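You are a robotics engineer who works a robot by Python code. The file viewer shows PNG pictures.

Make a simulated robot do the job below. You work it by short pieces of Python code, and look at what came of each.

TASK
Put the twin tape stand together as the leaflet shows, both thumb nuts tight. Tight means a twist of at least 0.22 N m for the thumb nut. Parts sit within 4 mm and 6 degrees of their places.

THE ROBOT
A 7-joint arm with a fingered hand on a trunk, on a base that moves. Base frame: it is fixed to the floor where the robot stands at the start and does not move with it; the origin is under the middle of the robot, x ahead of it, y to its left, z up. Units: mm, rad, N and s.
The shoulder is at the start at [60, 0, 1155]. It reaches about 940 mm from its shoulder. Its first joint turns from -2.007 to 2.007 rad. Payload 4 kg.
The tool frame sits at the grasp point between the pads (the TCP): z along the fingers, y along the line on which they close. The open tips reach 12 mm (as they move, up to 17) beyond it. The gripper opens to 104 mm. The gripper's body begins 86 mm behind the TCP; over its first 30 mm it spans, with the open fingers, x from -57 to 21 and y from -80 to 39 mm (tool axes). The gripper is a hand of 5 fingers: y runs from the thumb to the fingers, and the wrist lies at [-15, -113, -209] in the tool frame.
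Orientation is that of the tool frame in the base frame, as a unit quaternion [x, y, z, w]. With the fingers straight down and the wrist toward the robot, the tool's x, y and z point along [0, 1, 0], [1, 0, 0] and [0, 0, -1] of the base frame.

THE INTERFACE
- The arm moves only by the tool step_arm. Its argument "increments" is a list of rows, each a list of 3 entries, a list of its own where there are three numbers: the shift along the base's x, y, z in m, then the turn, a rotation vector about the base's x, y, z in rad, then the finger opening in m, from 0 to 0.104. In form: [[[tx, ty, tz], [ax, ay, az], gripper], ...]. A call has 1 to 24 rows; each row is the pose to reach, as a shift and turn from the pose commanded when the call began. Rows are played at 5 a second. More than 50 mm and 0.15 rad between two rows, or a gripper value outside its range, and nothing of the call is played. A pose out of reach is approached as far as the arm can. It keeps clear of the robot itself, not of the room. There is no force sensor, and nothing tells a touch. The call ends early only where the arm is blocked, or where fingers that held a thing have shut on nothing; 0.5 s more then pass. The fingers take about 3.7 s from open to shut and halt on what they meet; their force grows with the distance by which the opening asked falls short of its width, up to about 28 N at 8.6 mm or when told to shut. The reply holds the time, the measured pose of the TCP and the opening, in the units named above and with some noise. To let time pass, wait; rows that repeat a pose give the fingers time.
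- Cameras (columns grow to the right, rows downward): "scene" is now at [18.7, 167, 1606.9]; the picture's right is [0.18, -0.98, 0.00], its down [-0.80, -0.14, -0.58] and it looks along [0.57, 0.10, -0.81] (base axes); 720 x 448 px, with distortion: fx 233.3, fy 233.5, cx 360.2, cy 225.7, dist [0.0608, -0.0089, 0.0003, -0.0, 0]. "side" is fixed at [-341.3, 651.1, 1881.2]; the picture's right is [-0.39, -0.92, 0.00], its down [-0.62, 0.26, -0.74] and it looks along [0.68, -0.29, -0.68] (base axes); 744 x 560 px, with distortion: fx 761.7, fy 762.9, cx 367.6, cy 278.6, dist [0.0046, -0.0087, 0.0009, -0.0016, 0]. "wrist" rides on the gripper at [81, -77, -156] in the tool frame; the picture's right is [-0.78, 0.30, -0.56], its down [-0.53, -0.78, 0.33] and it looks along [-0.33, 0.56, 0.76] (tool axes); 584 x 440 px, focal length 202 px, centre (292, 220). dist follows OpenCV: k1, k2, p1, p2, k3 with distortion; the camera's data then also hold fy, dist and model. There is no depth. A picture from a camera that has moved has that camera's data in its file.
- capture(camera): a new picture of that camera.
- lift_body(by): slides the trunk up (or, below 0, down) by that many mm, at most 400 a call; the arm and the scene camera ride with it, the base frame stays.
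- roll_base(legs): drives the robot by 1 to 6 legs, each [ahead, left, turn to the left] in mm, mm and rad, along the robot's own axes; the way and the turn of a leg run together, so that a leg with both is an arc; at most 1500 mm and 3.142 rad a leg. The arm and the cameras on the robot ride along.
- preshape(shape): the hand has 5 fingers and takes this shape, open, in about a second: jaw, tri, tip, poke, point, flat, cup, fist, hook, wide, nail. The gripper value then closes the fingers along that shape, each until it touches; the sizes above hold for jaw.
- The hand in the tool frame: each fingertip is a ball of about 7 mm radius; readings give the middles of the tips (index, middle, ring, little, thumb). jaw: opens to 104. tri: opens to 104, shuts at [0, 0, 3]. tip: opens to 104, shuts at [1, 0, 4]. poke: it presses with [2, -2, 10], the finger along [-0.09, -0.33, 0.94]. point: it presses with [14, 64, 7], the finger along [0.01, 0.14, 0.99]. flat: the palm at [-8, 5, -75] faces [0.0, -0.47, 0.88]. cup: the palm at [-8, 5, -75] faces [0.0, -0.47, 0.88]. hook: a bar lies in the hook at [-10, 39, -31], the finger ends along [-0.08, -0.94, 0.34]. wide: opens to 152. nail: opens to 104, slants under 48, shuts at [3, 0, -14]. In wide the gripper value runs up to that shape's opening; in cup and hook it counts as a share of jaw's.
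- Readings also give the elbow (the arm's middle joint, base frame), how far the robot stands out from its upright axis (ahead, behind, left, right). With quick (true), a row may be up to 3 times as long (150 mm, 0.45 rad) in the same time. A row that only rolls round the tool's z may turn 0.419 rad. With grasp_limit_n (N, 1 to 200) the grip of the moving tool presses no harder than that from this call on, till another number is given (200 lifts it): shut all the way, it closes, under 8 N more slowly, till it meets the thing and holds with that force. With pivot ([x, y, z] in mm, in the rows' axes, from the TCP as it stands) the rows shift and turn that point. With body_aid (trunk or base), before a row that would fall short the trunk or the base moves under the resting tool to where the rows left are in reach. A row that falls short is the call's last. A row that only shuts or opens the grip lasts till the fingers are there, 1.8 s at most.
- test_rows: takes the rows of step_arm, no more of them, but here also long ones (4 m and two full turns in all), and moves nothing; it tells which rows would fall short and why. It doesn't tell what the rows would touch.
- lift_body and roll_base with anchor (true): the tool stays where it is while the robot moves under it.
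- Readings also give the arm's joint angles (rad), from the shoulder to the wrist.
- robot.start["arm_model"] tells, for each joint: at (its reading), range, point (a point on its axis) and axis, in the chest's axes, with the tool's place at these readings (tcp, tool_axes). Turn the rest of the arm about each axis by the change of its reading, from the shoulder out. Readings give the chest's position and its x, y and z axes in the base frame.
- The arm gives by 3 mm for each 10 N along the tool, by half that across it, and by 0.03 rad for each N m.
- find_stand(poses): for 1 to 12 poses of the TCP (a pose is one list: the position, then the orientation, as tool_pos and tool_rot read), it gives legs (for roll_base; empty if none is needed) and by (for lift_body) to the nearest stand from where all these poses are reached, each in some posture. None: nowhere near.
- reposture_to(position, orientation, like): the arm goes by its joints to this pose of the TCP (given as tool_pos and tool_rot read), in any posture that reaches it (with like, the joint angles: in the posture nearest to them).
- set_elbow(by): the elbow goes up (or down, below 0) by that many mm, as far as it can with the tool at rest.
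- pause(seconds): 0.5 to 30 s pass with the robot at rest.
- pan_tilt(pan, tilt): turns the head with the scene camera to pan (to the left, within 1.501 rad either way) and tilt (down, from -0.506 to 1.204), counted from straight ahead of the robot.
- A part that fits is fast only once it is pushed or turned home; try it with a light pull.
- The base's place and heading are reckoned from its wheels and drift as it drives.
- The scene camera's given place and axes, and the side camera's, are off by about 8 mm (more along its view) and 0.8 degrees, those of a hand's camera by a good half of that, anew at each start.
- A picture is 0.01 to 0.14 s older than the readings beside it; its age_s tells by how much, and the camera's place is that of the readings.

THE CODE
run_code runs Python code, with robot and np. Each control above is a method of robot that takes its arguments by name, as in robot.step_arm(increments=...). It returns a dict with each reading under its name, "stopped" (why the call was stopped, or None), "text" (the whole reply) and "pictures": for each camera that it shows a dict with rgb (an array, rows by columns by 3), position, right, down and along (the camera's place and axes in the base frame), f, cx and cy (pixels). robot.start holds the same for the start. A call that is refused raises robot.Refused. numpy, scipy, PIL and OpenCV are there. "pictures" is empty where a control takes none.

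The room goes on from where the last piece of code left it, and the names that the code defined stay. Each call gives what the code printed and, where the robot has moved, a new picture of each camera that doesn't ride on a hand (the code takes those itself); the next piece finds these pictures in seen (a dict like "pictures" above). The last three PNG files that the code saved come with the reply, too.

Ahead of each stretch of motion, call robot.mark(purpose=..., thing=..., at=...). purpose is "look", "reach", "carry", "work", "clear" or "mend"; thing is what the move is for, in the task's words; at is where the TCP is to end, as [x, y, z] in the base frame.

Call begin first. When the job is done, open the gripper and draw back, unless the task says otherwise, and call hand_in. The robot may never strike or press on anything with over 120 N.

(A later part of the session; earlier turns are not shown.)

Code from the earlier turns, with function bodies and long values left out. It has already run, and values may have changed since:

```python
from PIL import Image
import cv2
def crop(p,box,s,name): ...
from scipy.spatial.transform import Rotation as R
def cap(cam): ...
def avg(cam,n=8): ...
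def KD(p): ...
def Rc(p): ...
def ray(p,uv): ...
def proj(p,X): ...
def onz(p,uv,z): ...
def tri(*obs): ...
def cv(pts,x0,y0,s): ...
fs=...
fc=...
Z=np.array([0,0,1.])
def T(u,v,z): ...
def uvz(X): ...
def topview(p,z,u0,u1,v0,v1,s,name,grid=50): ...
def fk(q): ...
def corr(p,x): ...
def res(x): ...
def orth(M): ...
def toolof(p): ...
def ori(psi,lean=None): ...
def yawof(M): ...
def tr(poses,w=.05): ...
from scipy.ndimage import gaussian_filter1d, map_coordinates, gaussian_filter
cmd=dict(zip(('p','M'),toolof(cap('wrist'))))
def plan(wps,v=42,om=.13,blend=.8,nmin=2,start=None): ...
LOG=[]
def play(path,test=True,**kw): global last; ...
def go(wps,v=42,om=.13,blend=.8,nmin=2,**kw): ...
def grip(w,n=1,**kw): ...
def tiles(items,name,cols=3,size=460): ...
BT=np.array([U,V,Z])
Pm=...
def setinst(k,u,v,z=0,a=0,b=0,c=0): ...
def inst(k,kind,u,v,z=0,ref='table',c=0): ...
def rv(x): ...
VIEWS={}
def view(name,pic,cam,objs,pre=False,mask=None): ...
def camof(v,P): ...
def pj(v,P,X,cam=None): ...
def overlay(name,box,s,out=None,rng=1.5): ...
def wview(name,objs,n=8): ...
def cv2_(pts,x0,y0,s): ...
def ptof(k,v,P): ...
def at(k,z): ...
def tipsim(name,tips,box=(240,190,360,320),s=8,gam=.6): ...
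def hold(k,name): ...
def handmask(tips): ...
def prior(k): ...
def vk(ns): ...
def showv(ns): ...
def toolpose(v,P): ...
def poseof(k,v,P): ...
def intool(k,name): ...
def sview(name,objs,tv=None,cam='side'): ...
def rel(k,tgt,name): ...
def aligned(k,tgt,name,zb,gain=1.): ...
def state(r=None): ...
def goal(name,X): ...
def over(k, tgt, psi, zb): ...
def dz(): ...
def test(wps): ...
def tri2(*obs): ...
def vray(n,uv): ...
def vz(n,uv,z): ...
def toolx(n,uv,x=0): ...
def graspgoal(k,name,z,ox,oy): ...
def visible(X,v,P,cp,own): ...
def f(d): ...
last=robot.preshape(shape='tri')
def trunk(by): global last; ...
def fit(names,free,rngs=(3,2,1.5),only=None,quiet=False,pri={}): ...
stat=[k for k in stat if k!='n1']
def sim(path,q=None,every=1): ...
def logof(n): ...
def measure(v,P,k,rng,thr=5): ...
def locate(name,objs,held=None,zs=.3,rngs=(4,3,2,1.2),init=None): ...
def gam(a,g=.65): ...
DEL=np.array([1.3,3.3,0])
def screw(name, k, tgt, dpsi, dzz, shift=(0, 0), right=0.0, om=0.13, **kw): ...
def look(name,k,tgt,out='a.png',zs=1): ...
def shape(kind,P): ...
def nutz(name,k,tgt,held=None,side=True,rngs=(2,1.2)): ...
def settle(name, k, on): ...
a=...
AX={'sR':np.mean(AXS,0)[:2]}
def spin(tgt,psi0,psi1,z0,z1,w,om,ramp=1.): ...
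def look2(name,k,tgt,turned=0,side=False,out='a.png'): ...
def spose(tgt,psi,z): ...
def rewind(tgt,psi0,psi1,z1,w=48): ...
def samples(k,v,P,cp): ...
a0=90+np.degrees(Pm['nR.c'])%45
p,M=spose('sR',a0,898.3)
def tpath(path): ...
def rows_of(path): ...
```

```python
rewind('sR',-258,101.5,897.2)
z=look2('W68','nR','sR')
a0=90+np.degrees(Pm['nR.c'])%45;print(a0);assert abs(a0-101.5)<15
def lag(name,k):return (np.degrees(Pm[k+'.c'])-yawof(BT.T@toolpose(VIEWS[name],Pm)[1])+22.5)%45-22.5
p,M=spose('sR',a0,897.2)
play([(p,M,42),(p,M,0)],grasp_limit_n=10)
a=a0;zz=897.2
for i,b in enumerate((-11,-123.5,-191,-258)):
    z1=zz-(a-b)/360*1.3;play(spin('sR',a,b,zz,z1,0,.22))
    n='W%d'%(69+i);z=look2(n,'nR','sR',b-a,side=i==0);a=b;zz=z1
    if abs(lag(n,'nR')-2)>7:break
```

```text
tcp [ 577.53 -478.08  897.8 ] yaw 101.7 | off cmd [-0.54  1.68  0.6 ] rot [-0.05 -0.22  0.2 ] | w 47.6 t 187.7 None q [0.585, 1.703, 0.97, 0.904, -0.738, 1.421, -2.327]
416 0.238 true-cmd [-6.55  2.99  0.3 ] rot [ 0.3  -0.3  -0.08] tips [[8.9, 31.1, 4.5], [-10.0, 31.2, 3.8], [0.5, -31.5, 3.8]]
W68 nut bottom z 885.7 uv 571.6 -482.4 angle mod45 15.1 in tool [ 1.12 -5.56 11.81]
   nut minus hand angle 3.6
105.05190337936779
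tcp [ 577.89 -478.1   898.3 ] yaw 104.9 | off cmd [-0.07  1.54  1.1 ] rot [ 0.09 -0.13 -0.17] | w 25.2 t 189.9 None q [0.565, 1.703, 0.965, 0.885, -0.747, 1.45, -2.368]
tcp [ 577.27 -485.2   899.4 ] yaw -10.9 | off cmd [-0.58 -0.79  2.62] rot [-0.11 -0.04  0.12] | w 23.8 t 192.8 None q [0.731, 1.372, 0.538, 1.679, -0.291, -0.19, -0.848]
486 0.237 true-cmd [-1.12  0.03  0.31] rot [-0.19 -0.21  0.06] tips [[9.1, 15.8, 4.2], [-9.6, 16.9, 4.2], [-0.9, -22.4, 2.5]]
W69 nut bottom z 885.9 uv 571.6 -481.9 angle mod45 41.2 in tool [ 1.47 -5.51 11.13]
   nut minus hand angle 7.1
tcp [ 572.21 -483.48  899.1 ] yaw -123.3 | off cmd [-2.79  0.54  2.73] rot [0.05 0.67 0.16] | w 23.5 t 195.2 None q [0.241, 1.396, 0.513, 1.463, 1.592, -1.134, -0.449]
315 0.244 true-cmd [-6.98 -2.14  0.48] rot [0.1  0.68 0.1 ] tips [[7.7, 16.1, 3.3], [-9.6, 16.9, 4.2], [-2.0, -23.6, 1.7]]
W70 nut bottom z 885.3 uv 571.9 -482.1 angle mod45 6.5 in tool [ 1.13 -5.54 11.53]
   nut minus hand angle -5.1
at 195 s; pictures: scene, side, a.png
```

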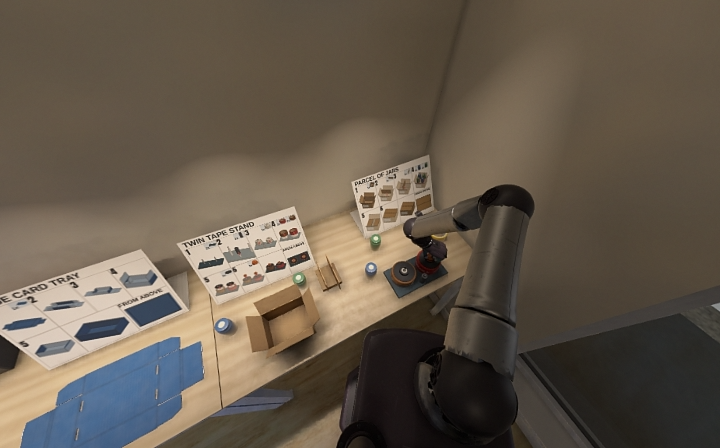

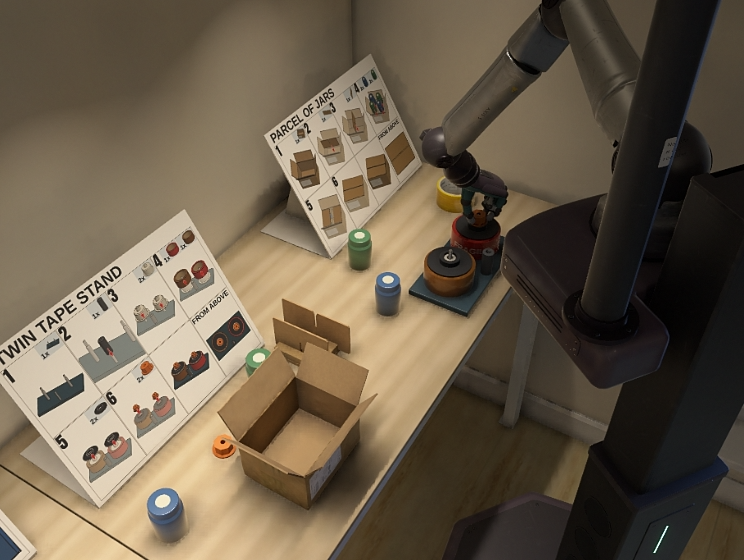

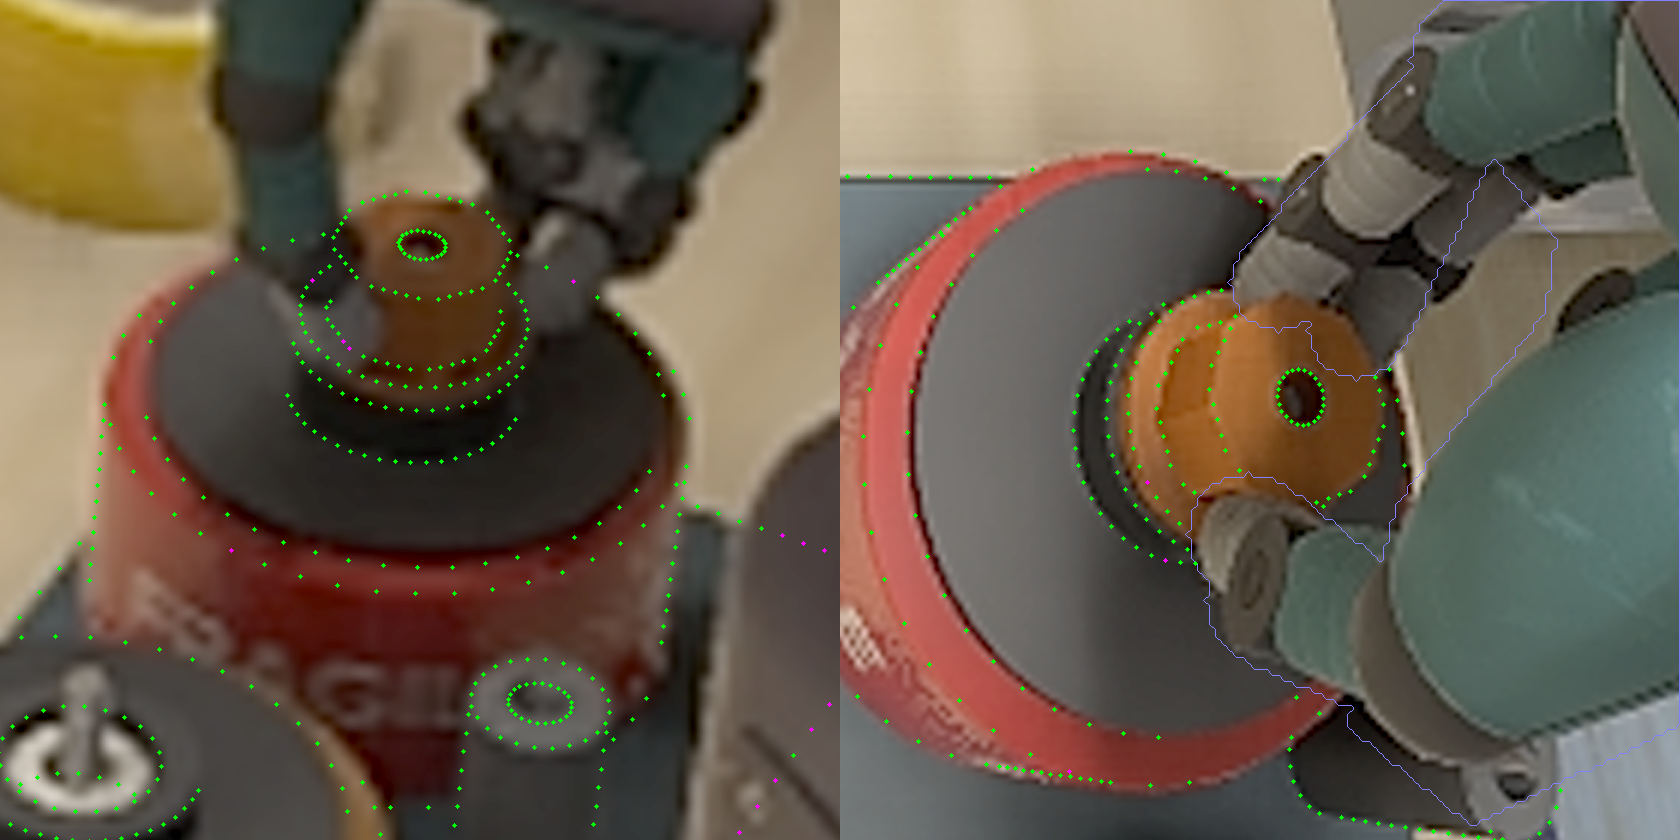

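```python
def nuttiles(ns,out='a.png',cols=3):
    it=[]
    for n in ns:
        a=VIEWS[n]['pic']['rgb'].astype(float);m=np.percentile(a[245:280,268:305,0],95);it.append((np.clip(255*(a/m*.85)**.9,0,255).astype(np.uint8),(288,260),34))
    tiles(it,out,cols=cols)
nuttiles(['W66','W67','W68','W69','W70','W60'])
```

```text
at 195 s; pictures: a.png
```

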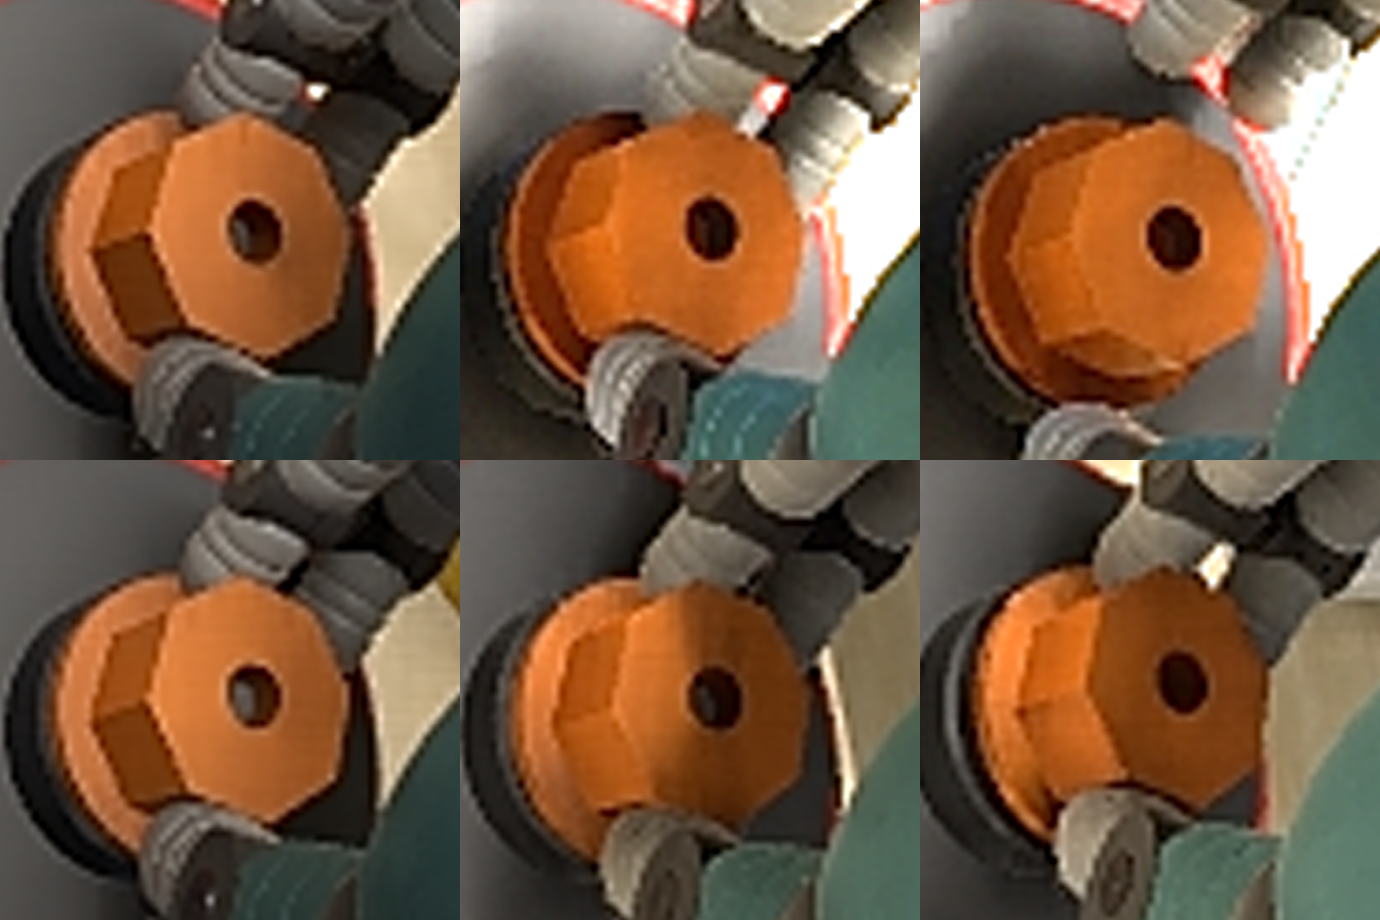

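```python
def nutangle(name,k):
    v=VIEWS[name];L=np.log(gaussian_filter(v['pic']['rgb'].astype(np.float32),(.6,.6,0))+8);cam=camof(v,Pm);o=poseof(k,v,Pm)[0];sc=[];cs=np.arange(0,45,.5)
    tp,tM=toolpose(v,Pm);th_=pj(v,Pm,tp+tM@(np.array(v['read']['fingertips'][4])-[.5,2.7,2]))[0]
    for c in cs:
        a=np.radians(c+22.5+45*np.arange(9));Vx=np.c_[np.cos(a),np.sin(a),0*a]*16.25+o;t=np.linspace(.04,.96,12)[:,None];X=[];Tn=[]
        for i in range(8):
            e=Vx[i+1]-Vx[i]
            for h in(Pm['n.h'],Pm['n.hk']):X.append(Vx[i]+t*e+Z*h);Tn.append(e/12+0*t)
            X.append(Vx[i]+Z*(4+t*13));Tn.append(Z+0*t)
        X=np.vstack(X);Tn=np.vstack(Tn);d=(cam[0]-o)[:2];d/=np.linalg.norm(d);u=pj(v,Pm,X,cam)
        ok=((X[:,2]>o[2]+18)|((X-o)[:,:2]@d>6))&(np.linalg.norm(u-th_-[3,4],axis=1)>12)
        tt=pj(v,Pm,X+.1*Tn,cam)-u;tt/=np.linalg.norm(tt,axis=1)[:,None];n=np.c_[-tt[:,1],tt[:,0]]
        S=lambda q:cv2.remap(L,q[:,:1].astype(np.float32),q[:,1:].astype(np.float32),cv2.INTER_CUBIC)[:,0]
        g=np.array([np.linalg.norm(S(u+(s+.4)*n)-S(u+(s-.4)*n),axis=1) for s in(-1.5,-.75,0,.75,1.5)]);sc.append((g[2]/(g.max(0)+.03))[ok].mean())
    sc=gaussian_filter1d(np.array(sc),2,mode='wrap');return cs[sc.argmax()],sc.max()-sc.min()
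def look2(name,k,tgt,side=False,out='a.png'):
    M=BT@cmd['M'];exp=uvz(cmd['p'])+M@DEL+np.r_[np.array([Pm[tgt+'.u'],Pm[tgt+'.v']])-AX[tgt],1]
    pic=cap('wrist');init=orth(Rc(pic))@BT.T@(exp-uvz(toolof(pic)[0]));objs=[x for x in stat if x!=k]
    v=wview(name,objs+[k]);v['cmd']=dict(cmd);v['read']=last;ks=vk([name]);Pm.update(zip(ks,list(init)+[0,0,0]))
    fit([name],ks[:3],only=objs,quiet=True,rngs=(5,4));c=fit([name],ks,only=objs,quiet=True,rngs=(3,2,1.2))
    tp,tM=toolpose(v,Pm);print(c[0],c[1],'true-cmd',tp-uvz(cmd['p']),'rot',np.degrees(R.from_matrix(tM@M.T).as_rotvec()),'tips',[last['fingertips'][i] for i in(0,1,4)])
    sn='S'+name[1:];sview(sn,['pl','roP','rR','dR','bL','dL',k],name)
    Pm[k+'.c']=np.radians(yawof(cmd['M'])+4);pri={k+'.u':(Pm[tgt+'.u'],.4),k+'.v':(Pm[tgt+'.v'],.4)}
    for _ in range(2):
        fit([name]+([sn] if side else []),[k+'.'+a for a in 'uvz'],only=[k],rngs=(2,1.2),pri=pri,quiet=True);a,q=nutangle(name,k);Pm[k+'.c']=np.radians(a)
    z=Pm[k+'.z']+Pm['zt']+Pm['pl.H'];v['nut']=(z,a,lag(name,k));print('  ',name,'z %.1f angle %.1f (q %.2f) lag %.1f'%(z,a,q,lag(name,k)),'in tool',intool(k,name)[0])
    c=pj(VIEWS[sn],Pm,uvz(at(tgt,890)))[0].round()
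    Image.fromarray(gam(np.hstack([overlay(sn,(c[0]-35,c[1]-25,c[0]+35,c[1]+45),12),overlay(name,(215,195,355,335),6)]))).save(out);return z
for n in('W63','W64','W65','W66','W67','W68','W69','W70'):
    fit([n],['nR.'+a for a in 'uvz'],only=['nR'],rngs=(2,1.2),pri={'nR.u':(571.8,.4),'nR.v':(-482.2,.4)},quiet=True);a_,q=nutangle(n,'nR');Pm['nR.c']=np.radians(a_);print(n,a_,round(q,2),round(lag(n,'nR'),1))
a=-123.5;zz=cmd['p'][2];done=['W70']
for n,b in(('W71',-191),('W72',-258)):
    z1=zz-(a-b)/360*1.3;play(spin('sR',a,b,zz,z1,0,.22));look2(n,'nR','sR');a=b;zz=z1;done.append(n)
    if abs(lag(n,'nR')-4)>7:break
nuttiles(done,'b.png')
```

```text
W63 16.0 0.3 6.0
W64 12.0 0.23 1.8
W65 12.5 0.23 -10.2
W66 15.0 0.29 4.9
W67 15.0 0.25 3.1
W68 15.0 0.31 3.6
W69 41.5 0.32 7.4
W70 21.5 0.22 9.9
tcp [ 576.11 -476.8   898.4 ] yaw 169.1 | off cmd [0.15 4.69 2.27] rot [0.41 0.53 0.12] | w 23.9 t 197.1 None q [0.283, 1.59, 0.675, 0.942, 2.189, -1.525, -0.007]
305 0.265 true-cmd [-7.5   2.43  0.49] rot [0.48 0.76 0.04] tips [[9.6, 18.1, 4.6], [-8.9, 18.0, 4.1], [1.5, -20.2, 2.6]]
   W71 z 884.9 angle 40.0 (q 0.24) lag 6.0 in tool [ 2.49 -4.08 11.67]
tcp [ 579.88 -477.07  898.6 ] yaw 102.0 | off cmd [1.92 3.47 2.71] rot [ 0.14  0.09 -0.04] | w 23.9 t 199.2 None q [0.559, 1.693, 0.92, 0.881, 2.456, -1.415, 0.787]
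422 0.233 true-cmd [-5.18  3.2   0.52] rot [ 0.4   0.04 -0.16] tips [[9.1, 16.7, 3.9], [-8.9, 16.7, 3.6], [-0.3, -21.9, 3.4]]
   W72 z 884.1 angle 17.5 (q 0.26) lag 5.7 in tool [ 2.07 -4.8  12.31]
at 199 s; pictures: scene, side, a.png, b.png
```

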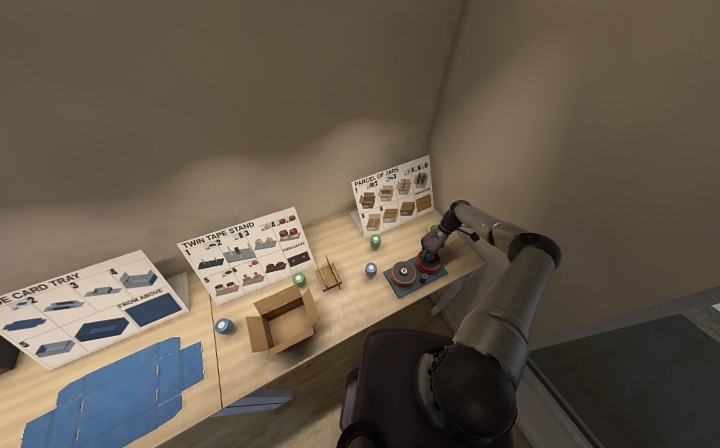

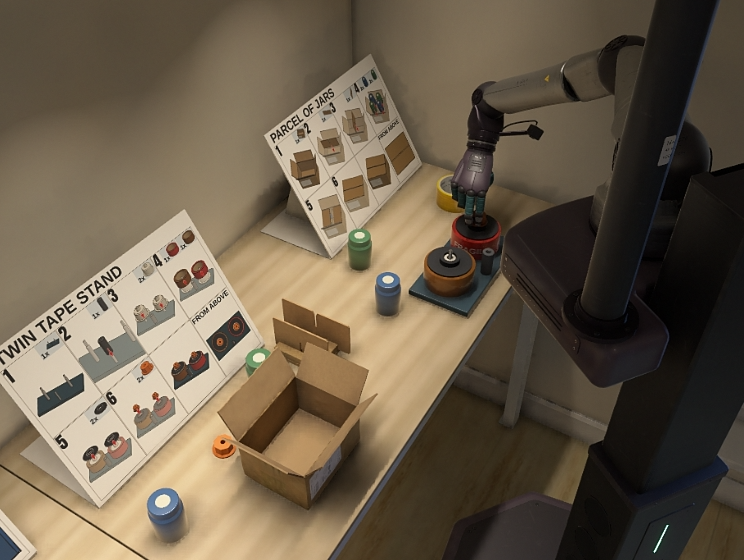

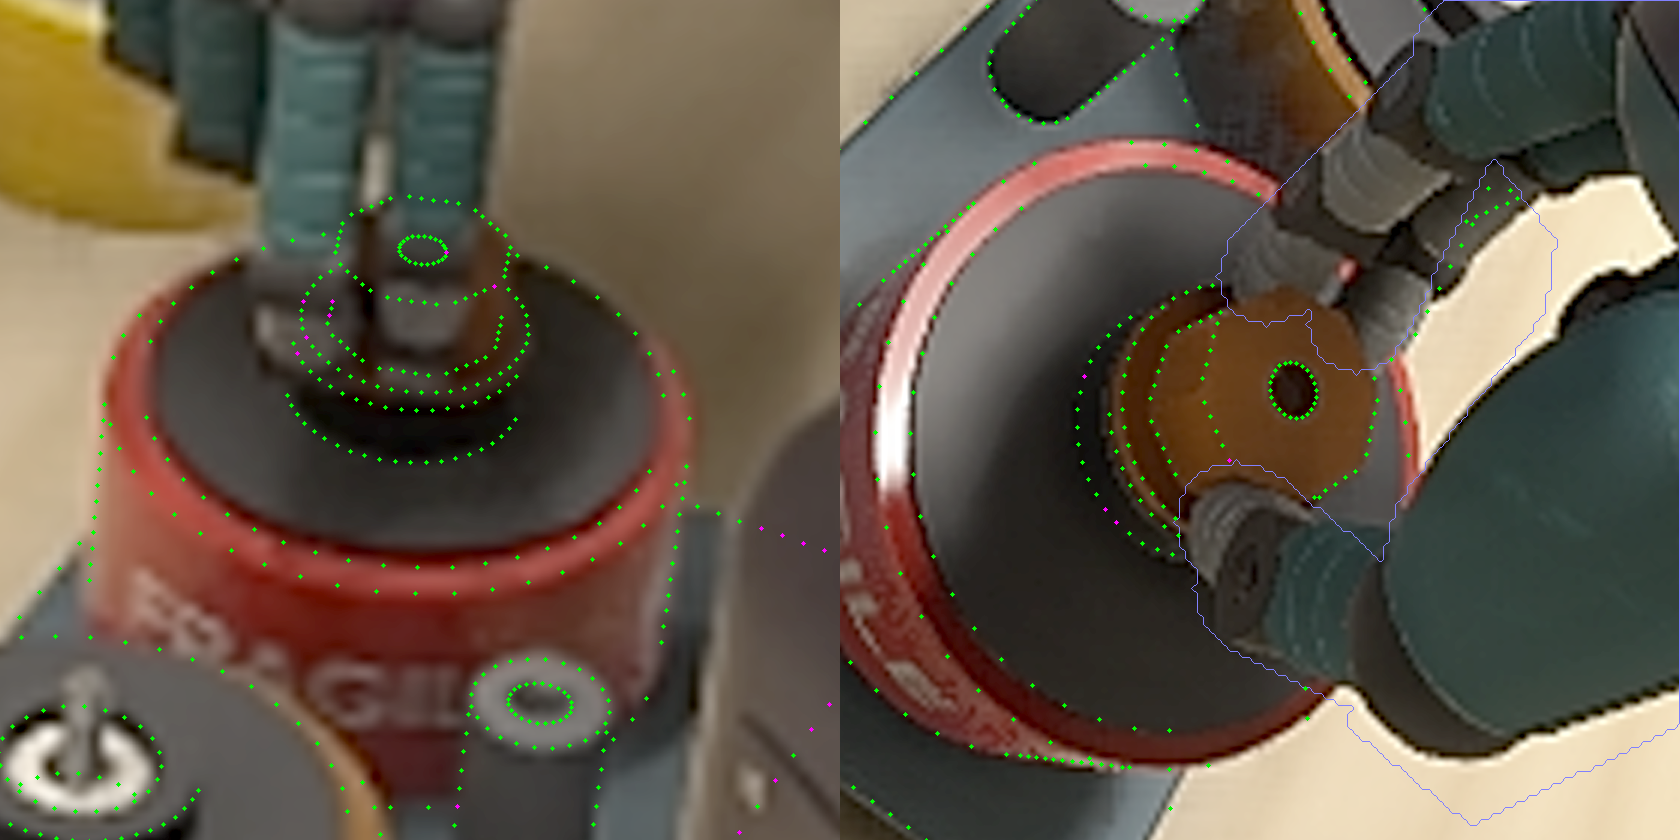

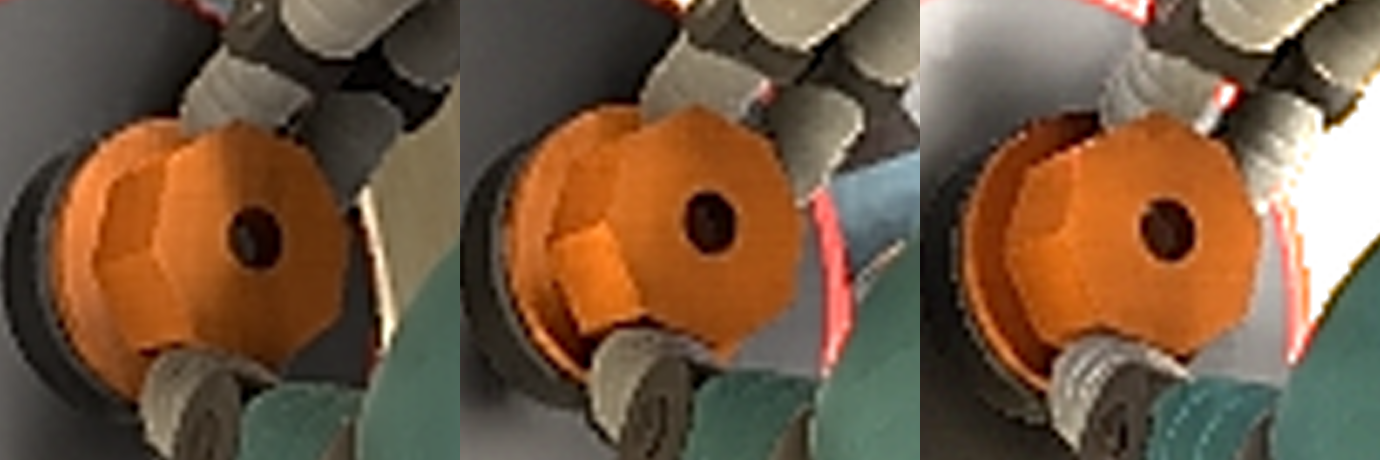

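```python
rewind('sR',-258,107,896)
look2('W73','nR','sR')
a0=90+np.degrees(Pm['nR.c'])%45;print(a0);assert abs(a0-107)<15
p,M=spose('sR',a0,896)
play([(p,M,42),(p,M,0)],grasp_limit_n=14)
a=a0;zz=896;done=[];cnt=74
for b in(50,-6,-62,-118,-174,-230):
    z1=zz-(a-b)/360*1.3;play(spin('sR',a,b,zz,z1,0,.2));n='W%d'%cnt;cnt+=1;look2(n,'nR','sR',side=b==-6);a=b;zz=z1;done.append(n)
    if abs(lag(n,'nR')-4)>7:break
nuttiles(done,'b.png')
```

```text
tcp [ 578.21 -478.33  897.1 ] yaw 107.1 | off cmd [0.32 1.23 1.1 ] rot [0.36 0.06 0.14] | w 48.7 t 205.4 None q [0.548, 1.712, 0.962, 0.862, -0.757, 1.471, -2.402]
365 0.215 true-cmd [-6.5   2.12  0.35] rot [ 0.57  0.07 -0.16] tips [[9.2, 31.1, 3.8], [-8.9, 30.8, 4.3], [0.7, -33.0, 1.0]]
   W73 z 884.3 angle 18.0 (q 0.30) lag 1.2 in tool [ 1.21 -4.95 12.01]
108.0
tcp [ 578.59 -477.99  897.9 ] yaw 108.1 | off cmd [0.72 1.56 1.9 ] rot [ 0.17 -0.38  0.06] | w 26.3 t 207.3 None q [0.546, 1.712, 0.962, 0.862, -0.761, 1.471, -2.416]
tcp [ 579.7 -482.4  897.6] yaw 50.0 | off cmd [ 0.79 -0.37  1.81] rot [ 0.27 -0.21  0.02] | w 24.4 t 209.3 None q [0.859, 1.656, 0.944, 1.244, -0.607, 0.836, -1.677]
521 0.249 true-cmd [-3.23  2.81 -0.03] rot [ 0.44 -0.13 -0.01] tips [[9.1, 18.3, 4.7], [-9.9, 17.0, 4.3], [-1.6, -21.1, 1.2]]
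   W74 z 884.5 angle 12.5 (q 0.26) lag 7.5 in tool [ 1.03 -4.99 11.22]
tcp [ 578.63 -485.21  896.7 ] yaw -6.2 | off cmd [ 0.68 -0.93  1.11] rot [-0.07 -0.41 -0.2 ] | w 24.4 t 210.9 None q [0.785, 1.407, 0.588, 1.653, -0.347, -0.115, -0.92]
497 0.257 true-cmd [-1.76 -0.17 -0.33] rot [ 0.04 -0.53 -0.2 ] tips [[9.1, 18.3, 4.7], [-10.1, 15.8, 3.8], [0.5, -22.3, 2.8]]
   W75 z 884.6 angle 44.5 (q 0.28) lag 5.7 in tool [ 1.99 -4.92 10.65]
tcp [ 573.34 -485.67  896.2 ] yaw -62.2 | off cmd [-3.09 -0.69  0.81] rot [-0.11  0.12 -0.19] | w 22.5 t 212.7 None q [0.365, 1.295, 0.354, 1.773, 0.621, -0.703, -0.567]
407 0.303 true-cmd [-4.16 -2.65 -0.17] rot [-0.2   0.27 -0.38] tips [[9.1, 15.6, 3.9], [-9.6, 16.4, 4.1], [-1.0, -21.6, 3.3]]
   W76 z 883.9 angle 35.0 (q 0.30) lag 7.4 in tool [ 2.11 -5.3  11.27]
tcp [ 572.   -482.09  897.4 ] yaw -118.1 | off cmd [-3.04  2.14  2.22] rot [-0.01  0.41 -0.05] | w 22.5 t 214.4 None q [0.255, 1.391, 0.511, 1.504, 1.506, -1.103, -0.461]
319 0.253 true-cmd [-6.76 -1.89  0.09] rot [-0.12  0.37 -0.04] tips [[9.1, 15.6, 3.9], [-9.2, 16.9, 3.5], [-1.3, -22.2, 1.8]]
   W77 z 884.2 angle 27.5 (q 0.24) lag 10.5 in tool [ 1.24 -5.39 11.04]
tcp [ 574.36 -479.36  897.2 ] yaw -173.2 | off cmd [-1.18  2.61  2.22] rot [-0.3   0.75  0.77] | w 21.6 t 216.1 None q [0.264, 1.552, 0.648, 1.066, 2.035, -1.459, -0.143]
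351 0.238 true-cmd [-8.67 -0.26  0.44] rot [-0.26  0.89  0.7 ] tips [[9.7, 16.0, 4.7], [-9.2, 16.9, 3.5], [-6.7, -19.8, 2.4]]
   W78 z 884.4 angle 41.5 (q 0.22) lag -10.2 in tool [ 0.34 -5.21 10.97]
at 216 s; pictures: scene, side, a.png, b.png
```

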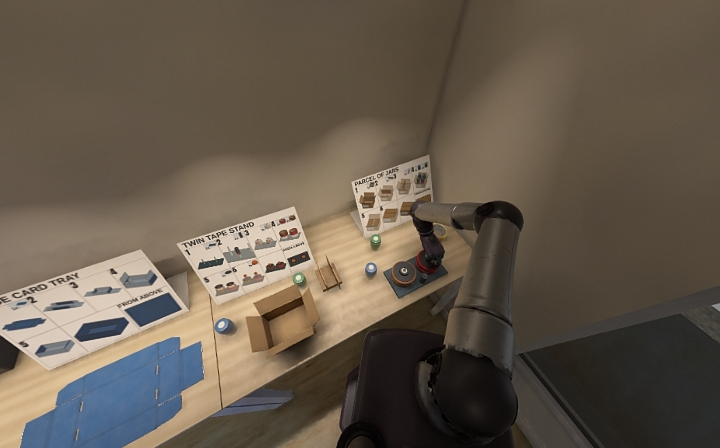

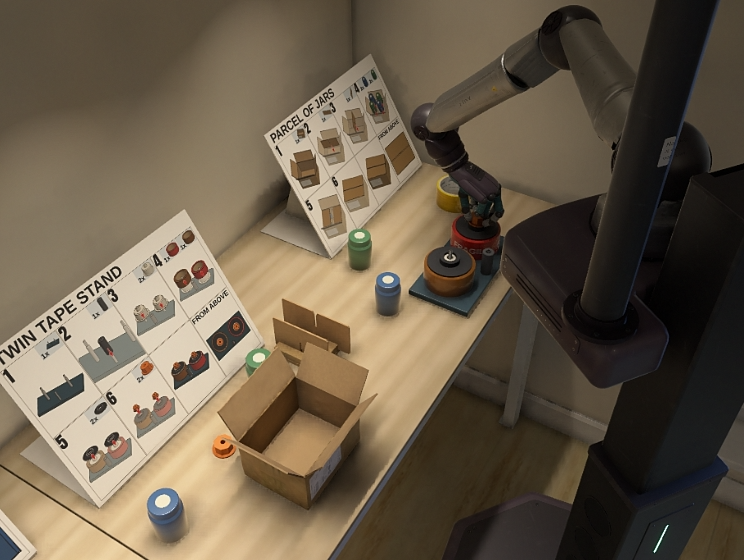

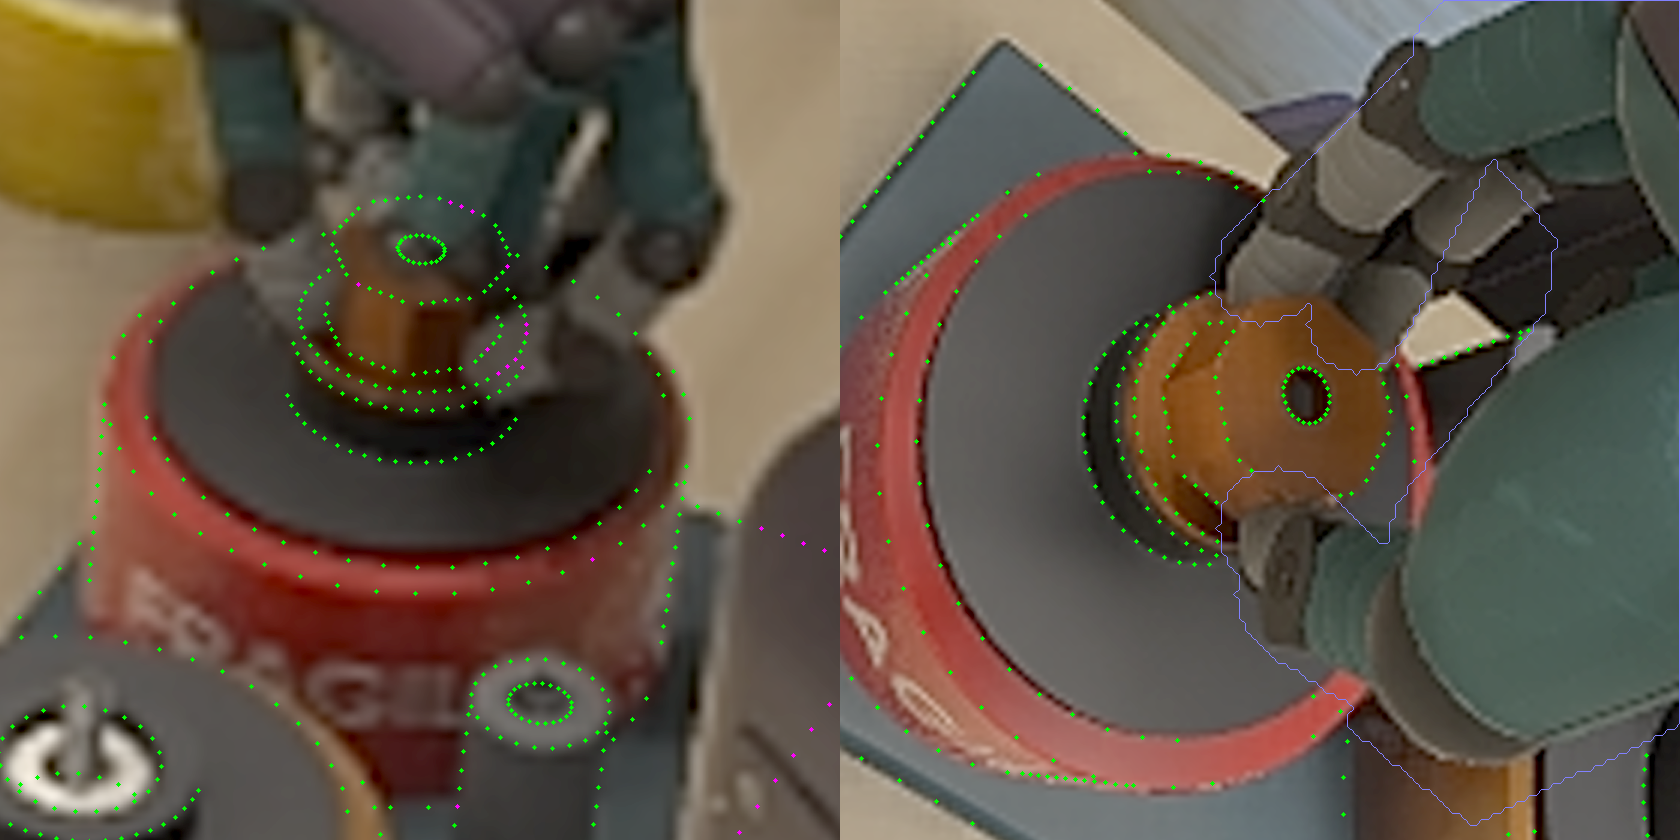

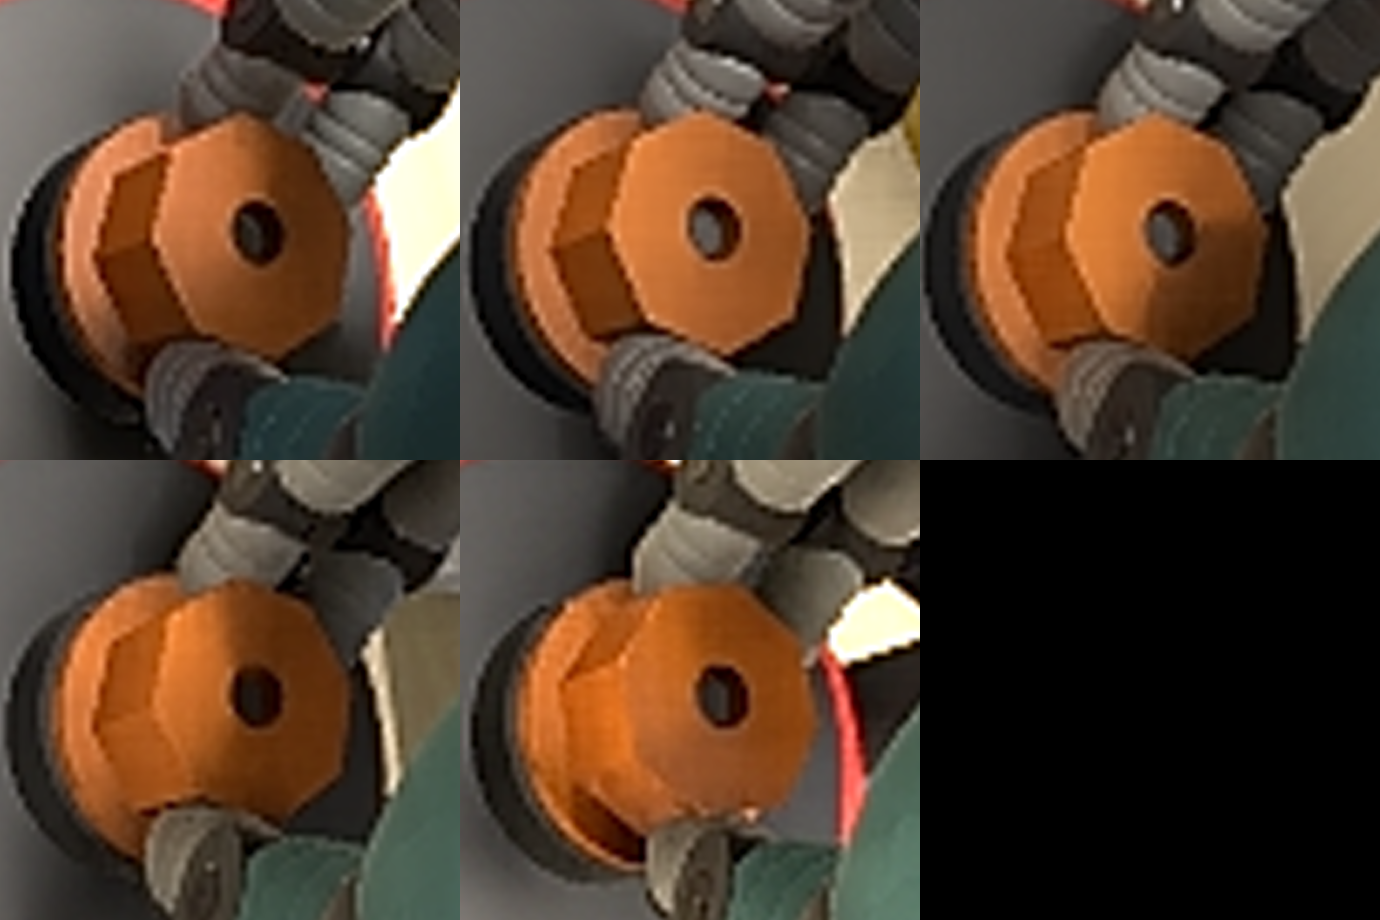

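```python
print(last['text'])
play([(cmd['p'],cmd['M'],0)]+spin('sR',-174,-184,zz,zz,0,.07),grasp_limit_n=20)
look2('W79','nR','sR');nuttiles(['W77','W78','W79'],'b.png')
```

```text
t: 216.1
tool_pos: [746.6, -47.6, 897.2]
tool_rot: [0.917, -0.399, -0.001, 0.007]
width: 21.6
shape: tri
fingertips: [[9.7, 16.0, 4.7], [-9.2, 16.9, 3.5], [-25.0, -4.0, -65.5], [-36.6, -6.4, -69.8], [-6.7, -19.8, 2.4]]
joint angles: [0.264, 1.552, 0.648, 1.066, 2.035, -1.459, -0.143]
elbow: [601.5, -88.5, 1346.7]
joints allow a turn about the tool's z of: [3.665, -5.76]
trunk travel left (down, up): [-920.0, 70.0]
robot x, y, heading: [202.7, 3.7, -0.007]
stands out: [682.0, 276.0, 276.0, 276.0]
chest position: [207.3, 0.7, 1338.5]
chest axes: [[1.0, -0.0018, -0.0018], [0.0018, 1.0, -0.0003], [0.0018, 0.0003, 1.0]]
head pan, tilt: [0.176, 0.949]
tcp [ 574.76 -479.15  897.4 ] yaw 177.3 | off cmd [-1.02  2.52  2.42] rot [0.18 0.97 1.34] | w 20.1 t 217.4 None q [0.276, 1.58, 0.67, 0.988, 2.11, -1.508, -0.077]
344 0.251 true-cmd [-8.93 -0.03  0.43] rot [0.43 1.02 1.21] tips [[8.5, 15.7, 4.5], [-9.5, 17.5, 4.2], [-7.1, -18.2, 1.9]]
   W79 z 884.2 angle 34.5 (q 0.25) lag -7.7 in tool [ 0.36 -5.13 11.16]
at 217 s; pictures: scene, side, a.png, b.png
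```

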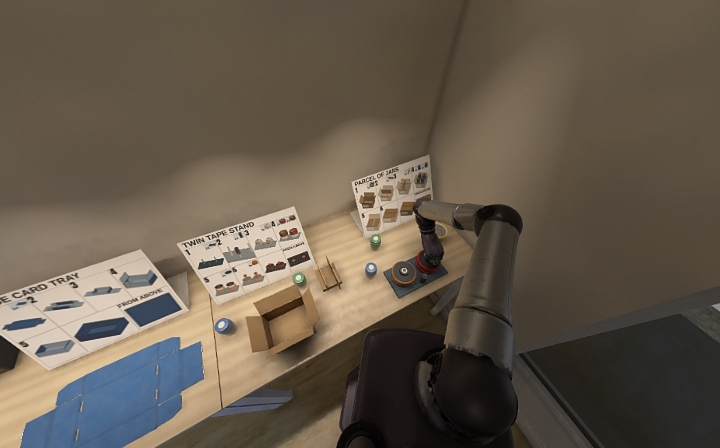

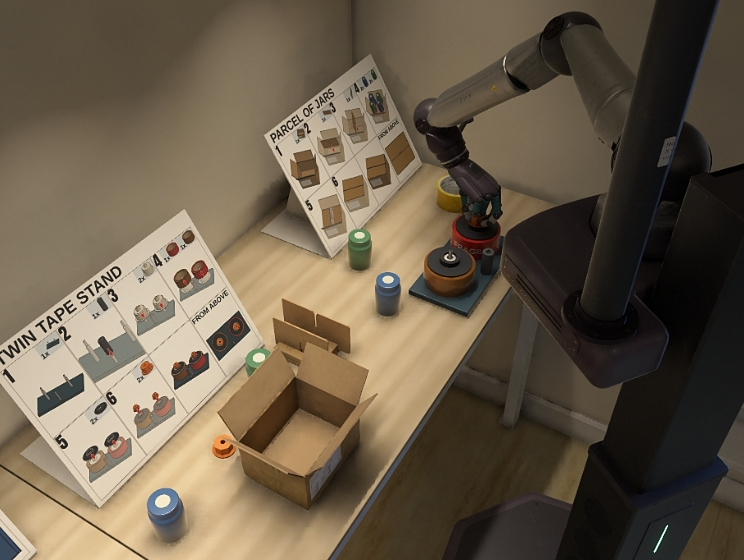

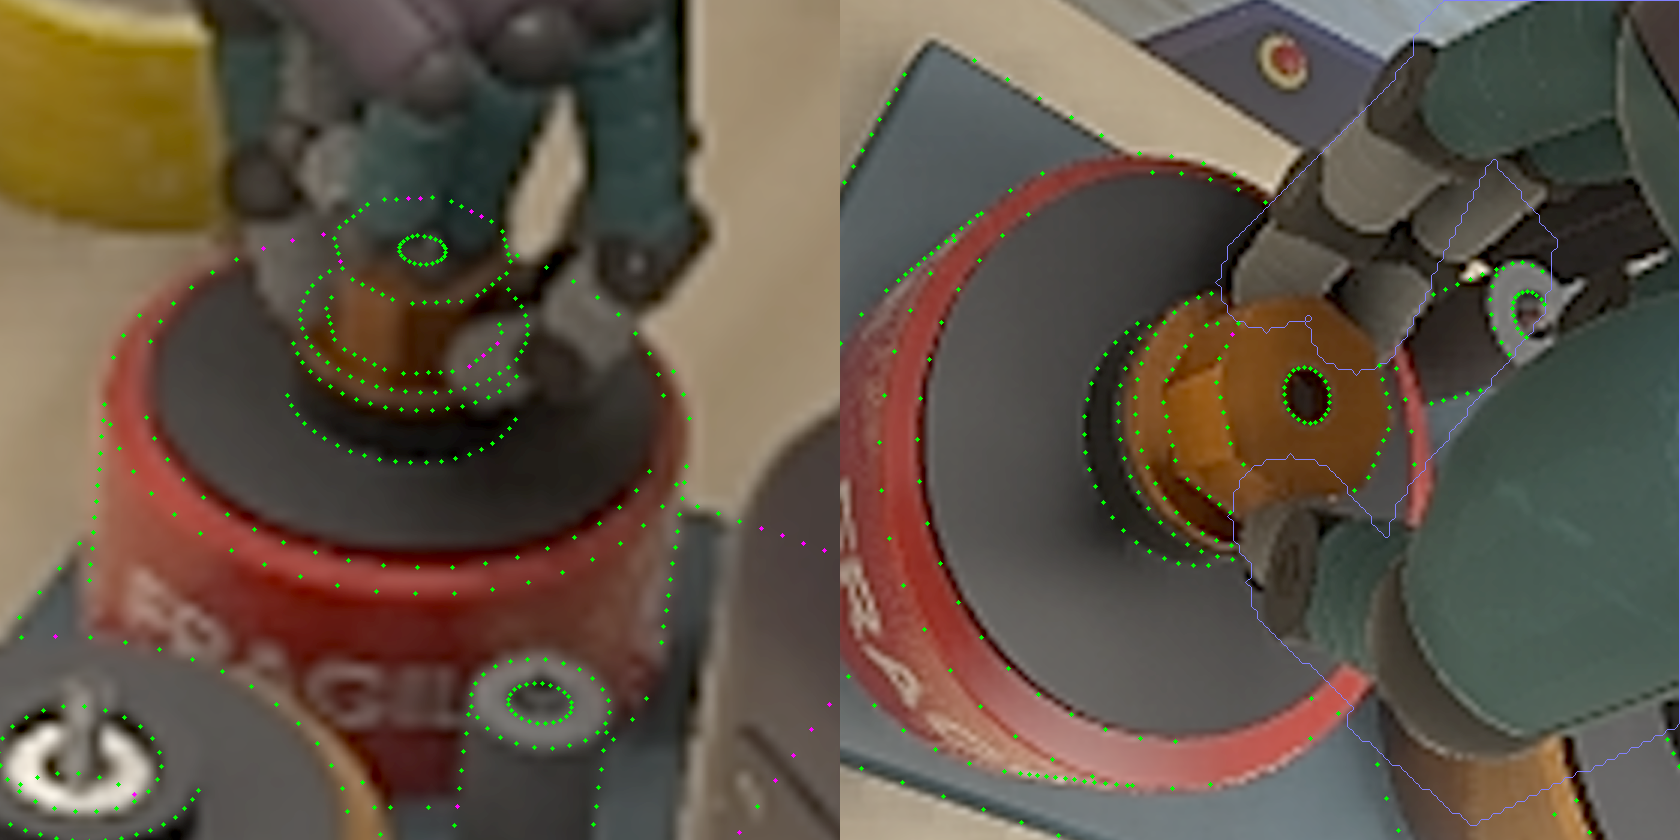

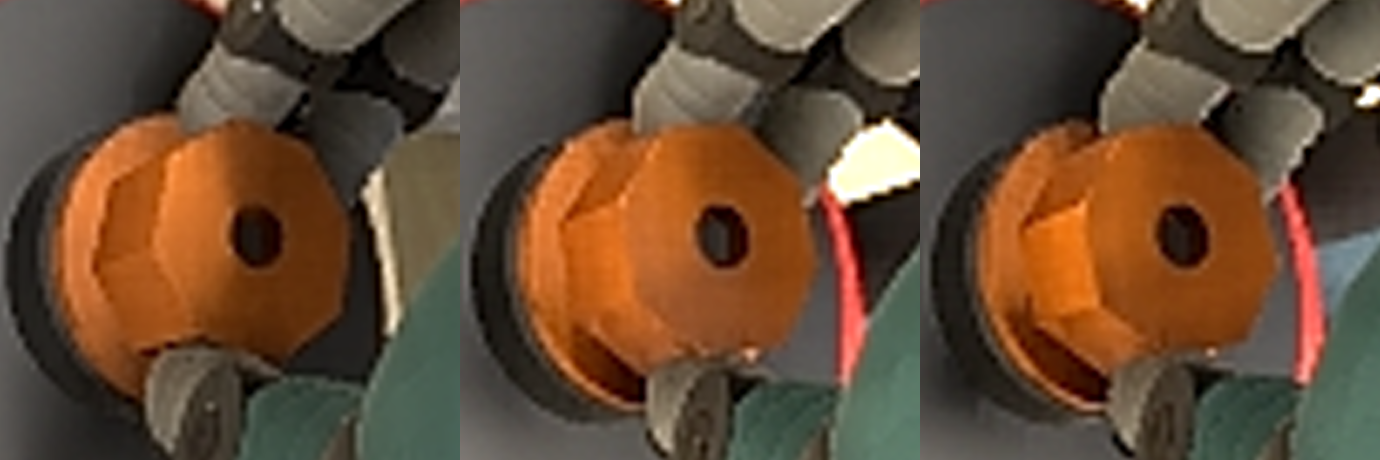

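```python
robot.mark(purpose='clear',thing='first thumb nut',at=list(cmd['p']))
grip(48)
look2('W80','nR','sR')
stat=stat+['nR']
print(tri2(('W54',(100+892/3.2,60+266/3.2)),('S0',pj(VIEWS['S0'],Pm,[Pm['n2.u'],Pm['n2.v'],809])[0])))
for k in('bfL','bfR','tBL','lfB','tlBL','tlTR'):print(k,tri2(('S0',fs[k]),('C0',fc[k])))
```

```text
tcp [ 577.69 -480.06  897.4 ] yaw 176.1 | off cmd [1.91 1.61 2.42] rot [0.31 0.14 0.06] | w 48.9 t 218.9 None q [0.279, 1.581, 0.677, 0.981, 2.119, -1.504, -0.07]
[[9.3, 31.5, 4.3], [-8.6, 30.6, 4.3], [-24.7, -7.0, -56.3], [-35.2, -7.7, -63.8], [-0.8, -32.2, 2.9]]
323 0.238 true-cmd [-5.72 -0.99  1.03] rot [0.49 0.34 0.03] tips [[9.3, 31.5, 4.3], [-8.6, 30.6, 4.3], [-0.8, -32.2, 2.9]]
   W80 z 884.7 angle 34.5 (q 0.23) lag -6.5 in tool [-0.5  -1.95 11.33]
(array([714.65, 206.58, 810.86]), np.float64(0.3))
bfL (array([686.51, 227.75, 943.85]), np.float64(0.6))
bfR (array([685.46,  72.78, 946.29]), np.float64(0.4))
tBL (array([654.79, 226.11, 888.36]), np.float64(0.2))
lfB (array([651.22, 261.76, 943.73]), np.float64(0.2))
tlBL (array([815.02, 395.52, 800.29]), np.float64(0.3))
tlTR (array([ 950.58,  -27.46, 1065.51]), np.float64(0.1))
at 219 s; pictures: scene, side, a.png
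```

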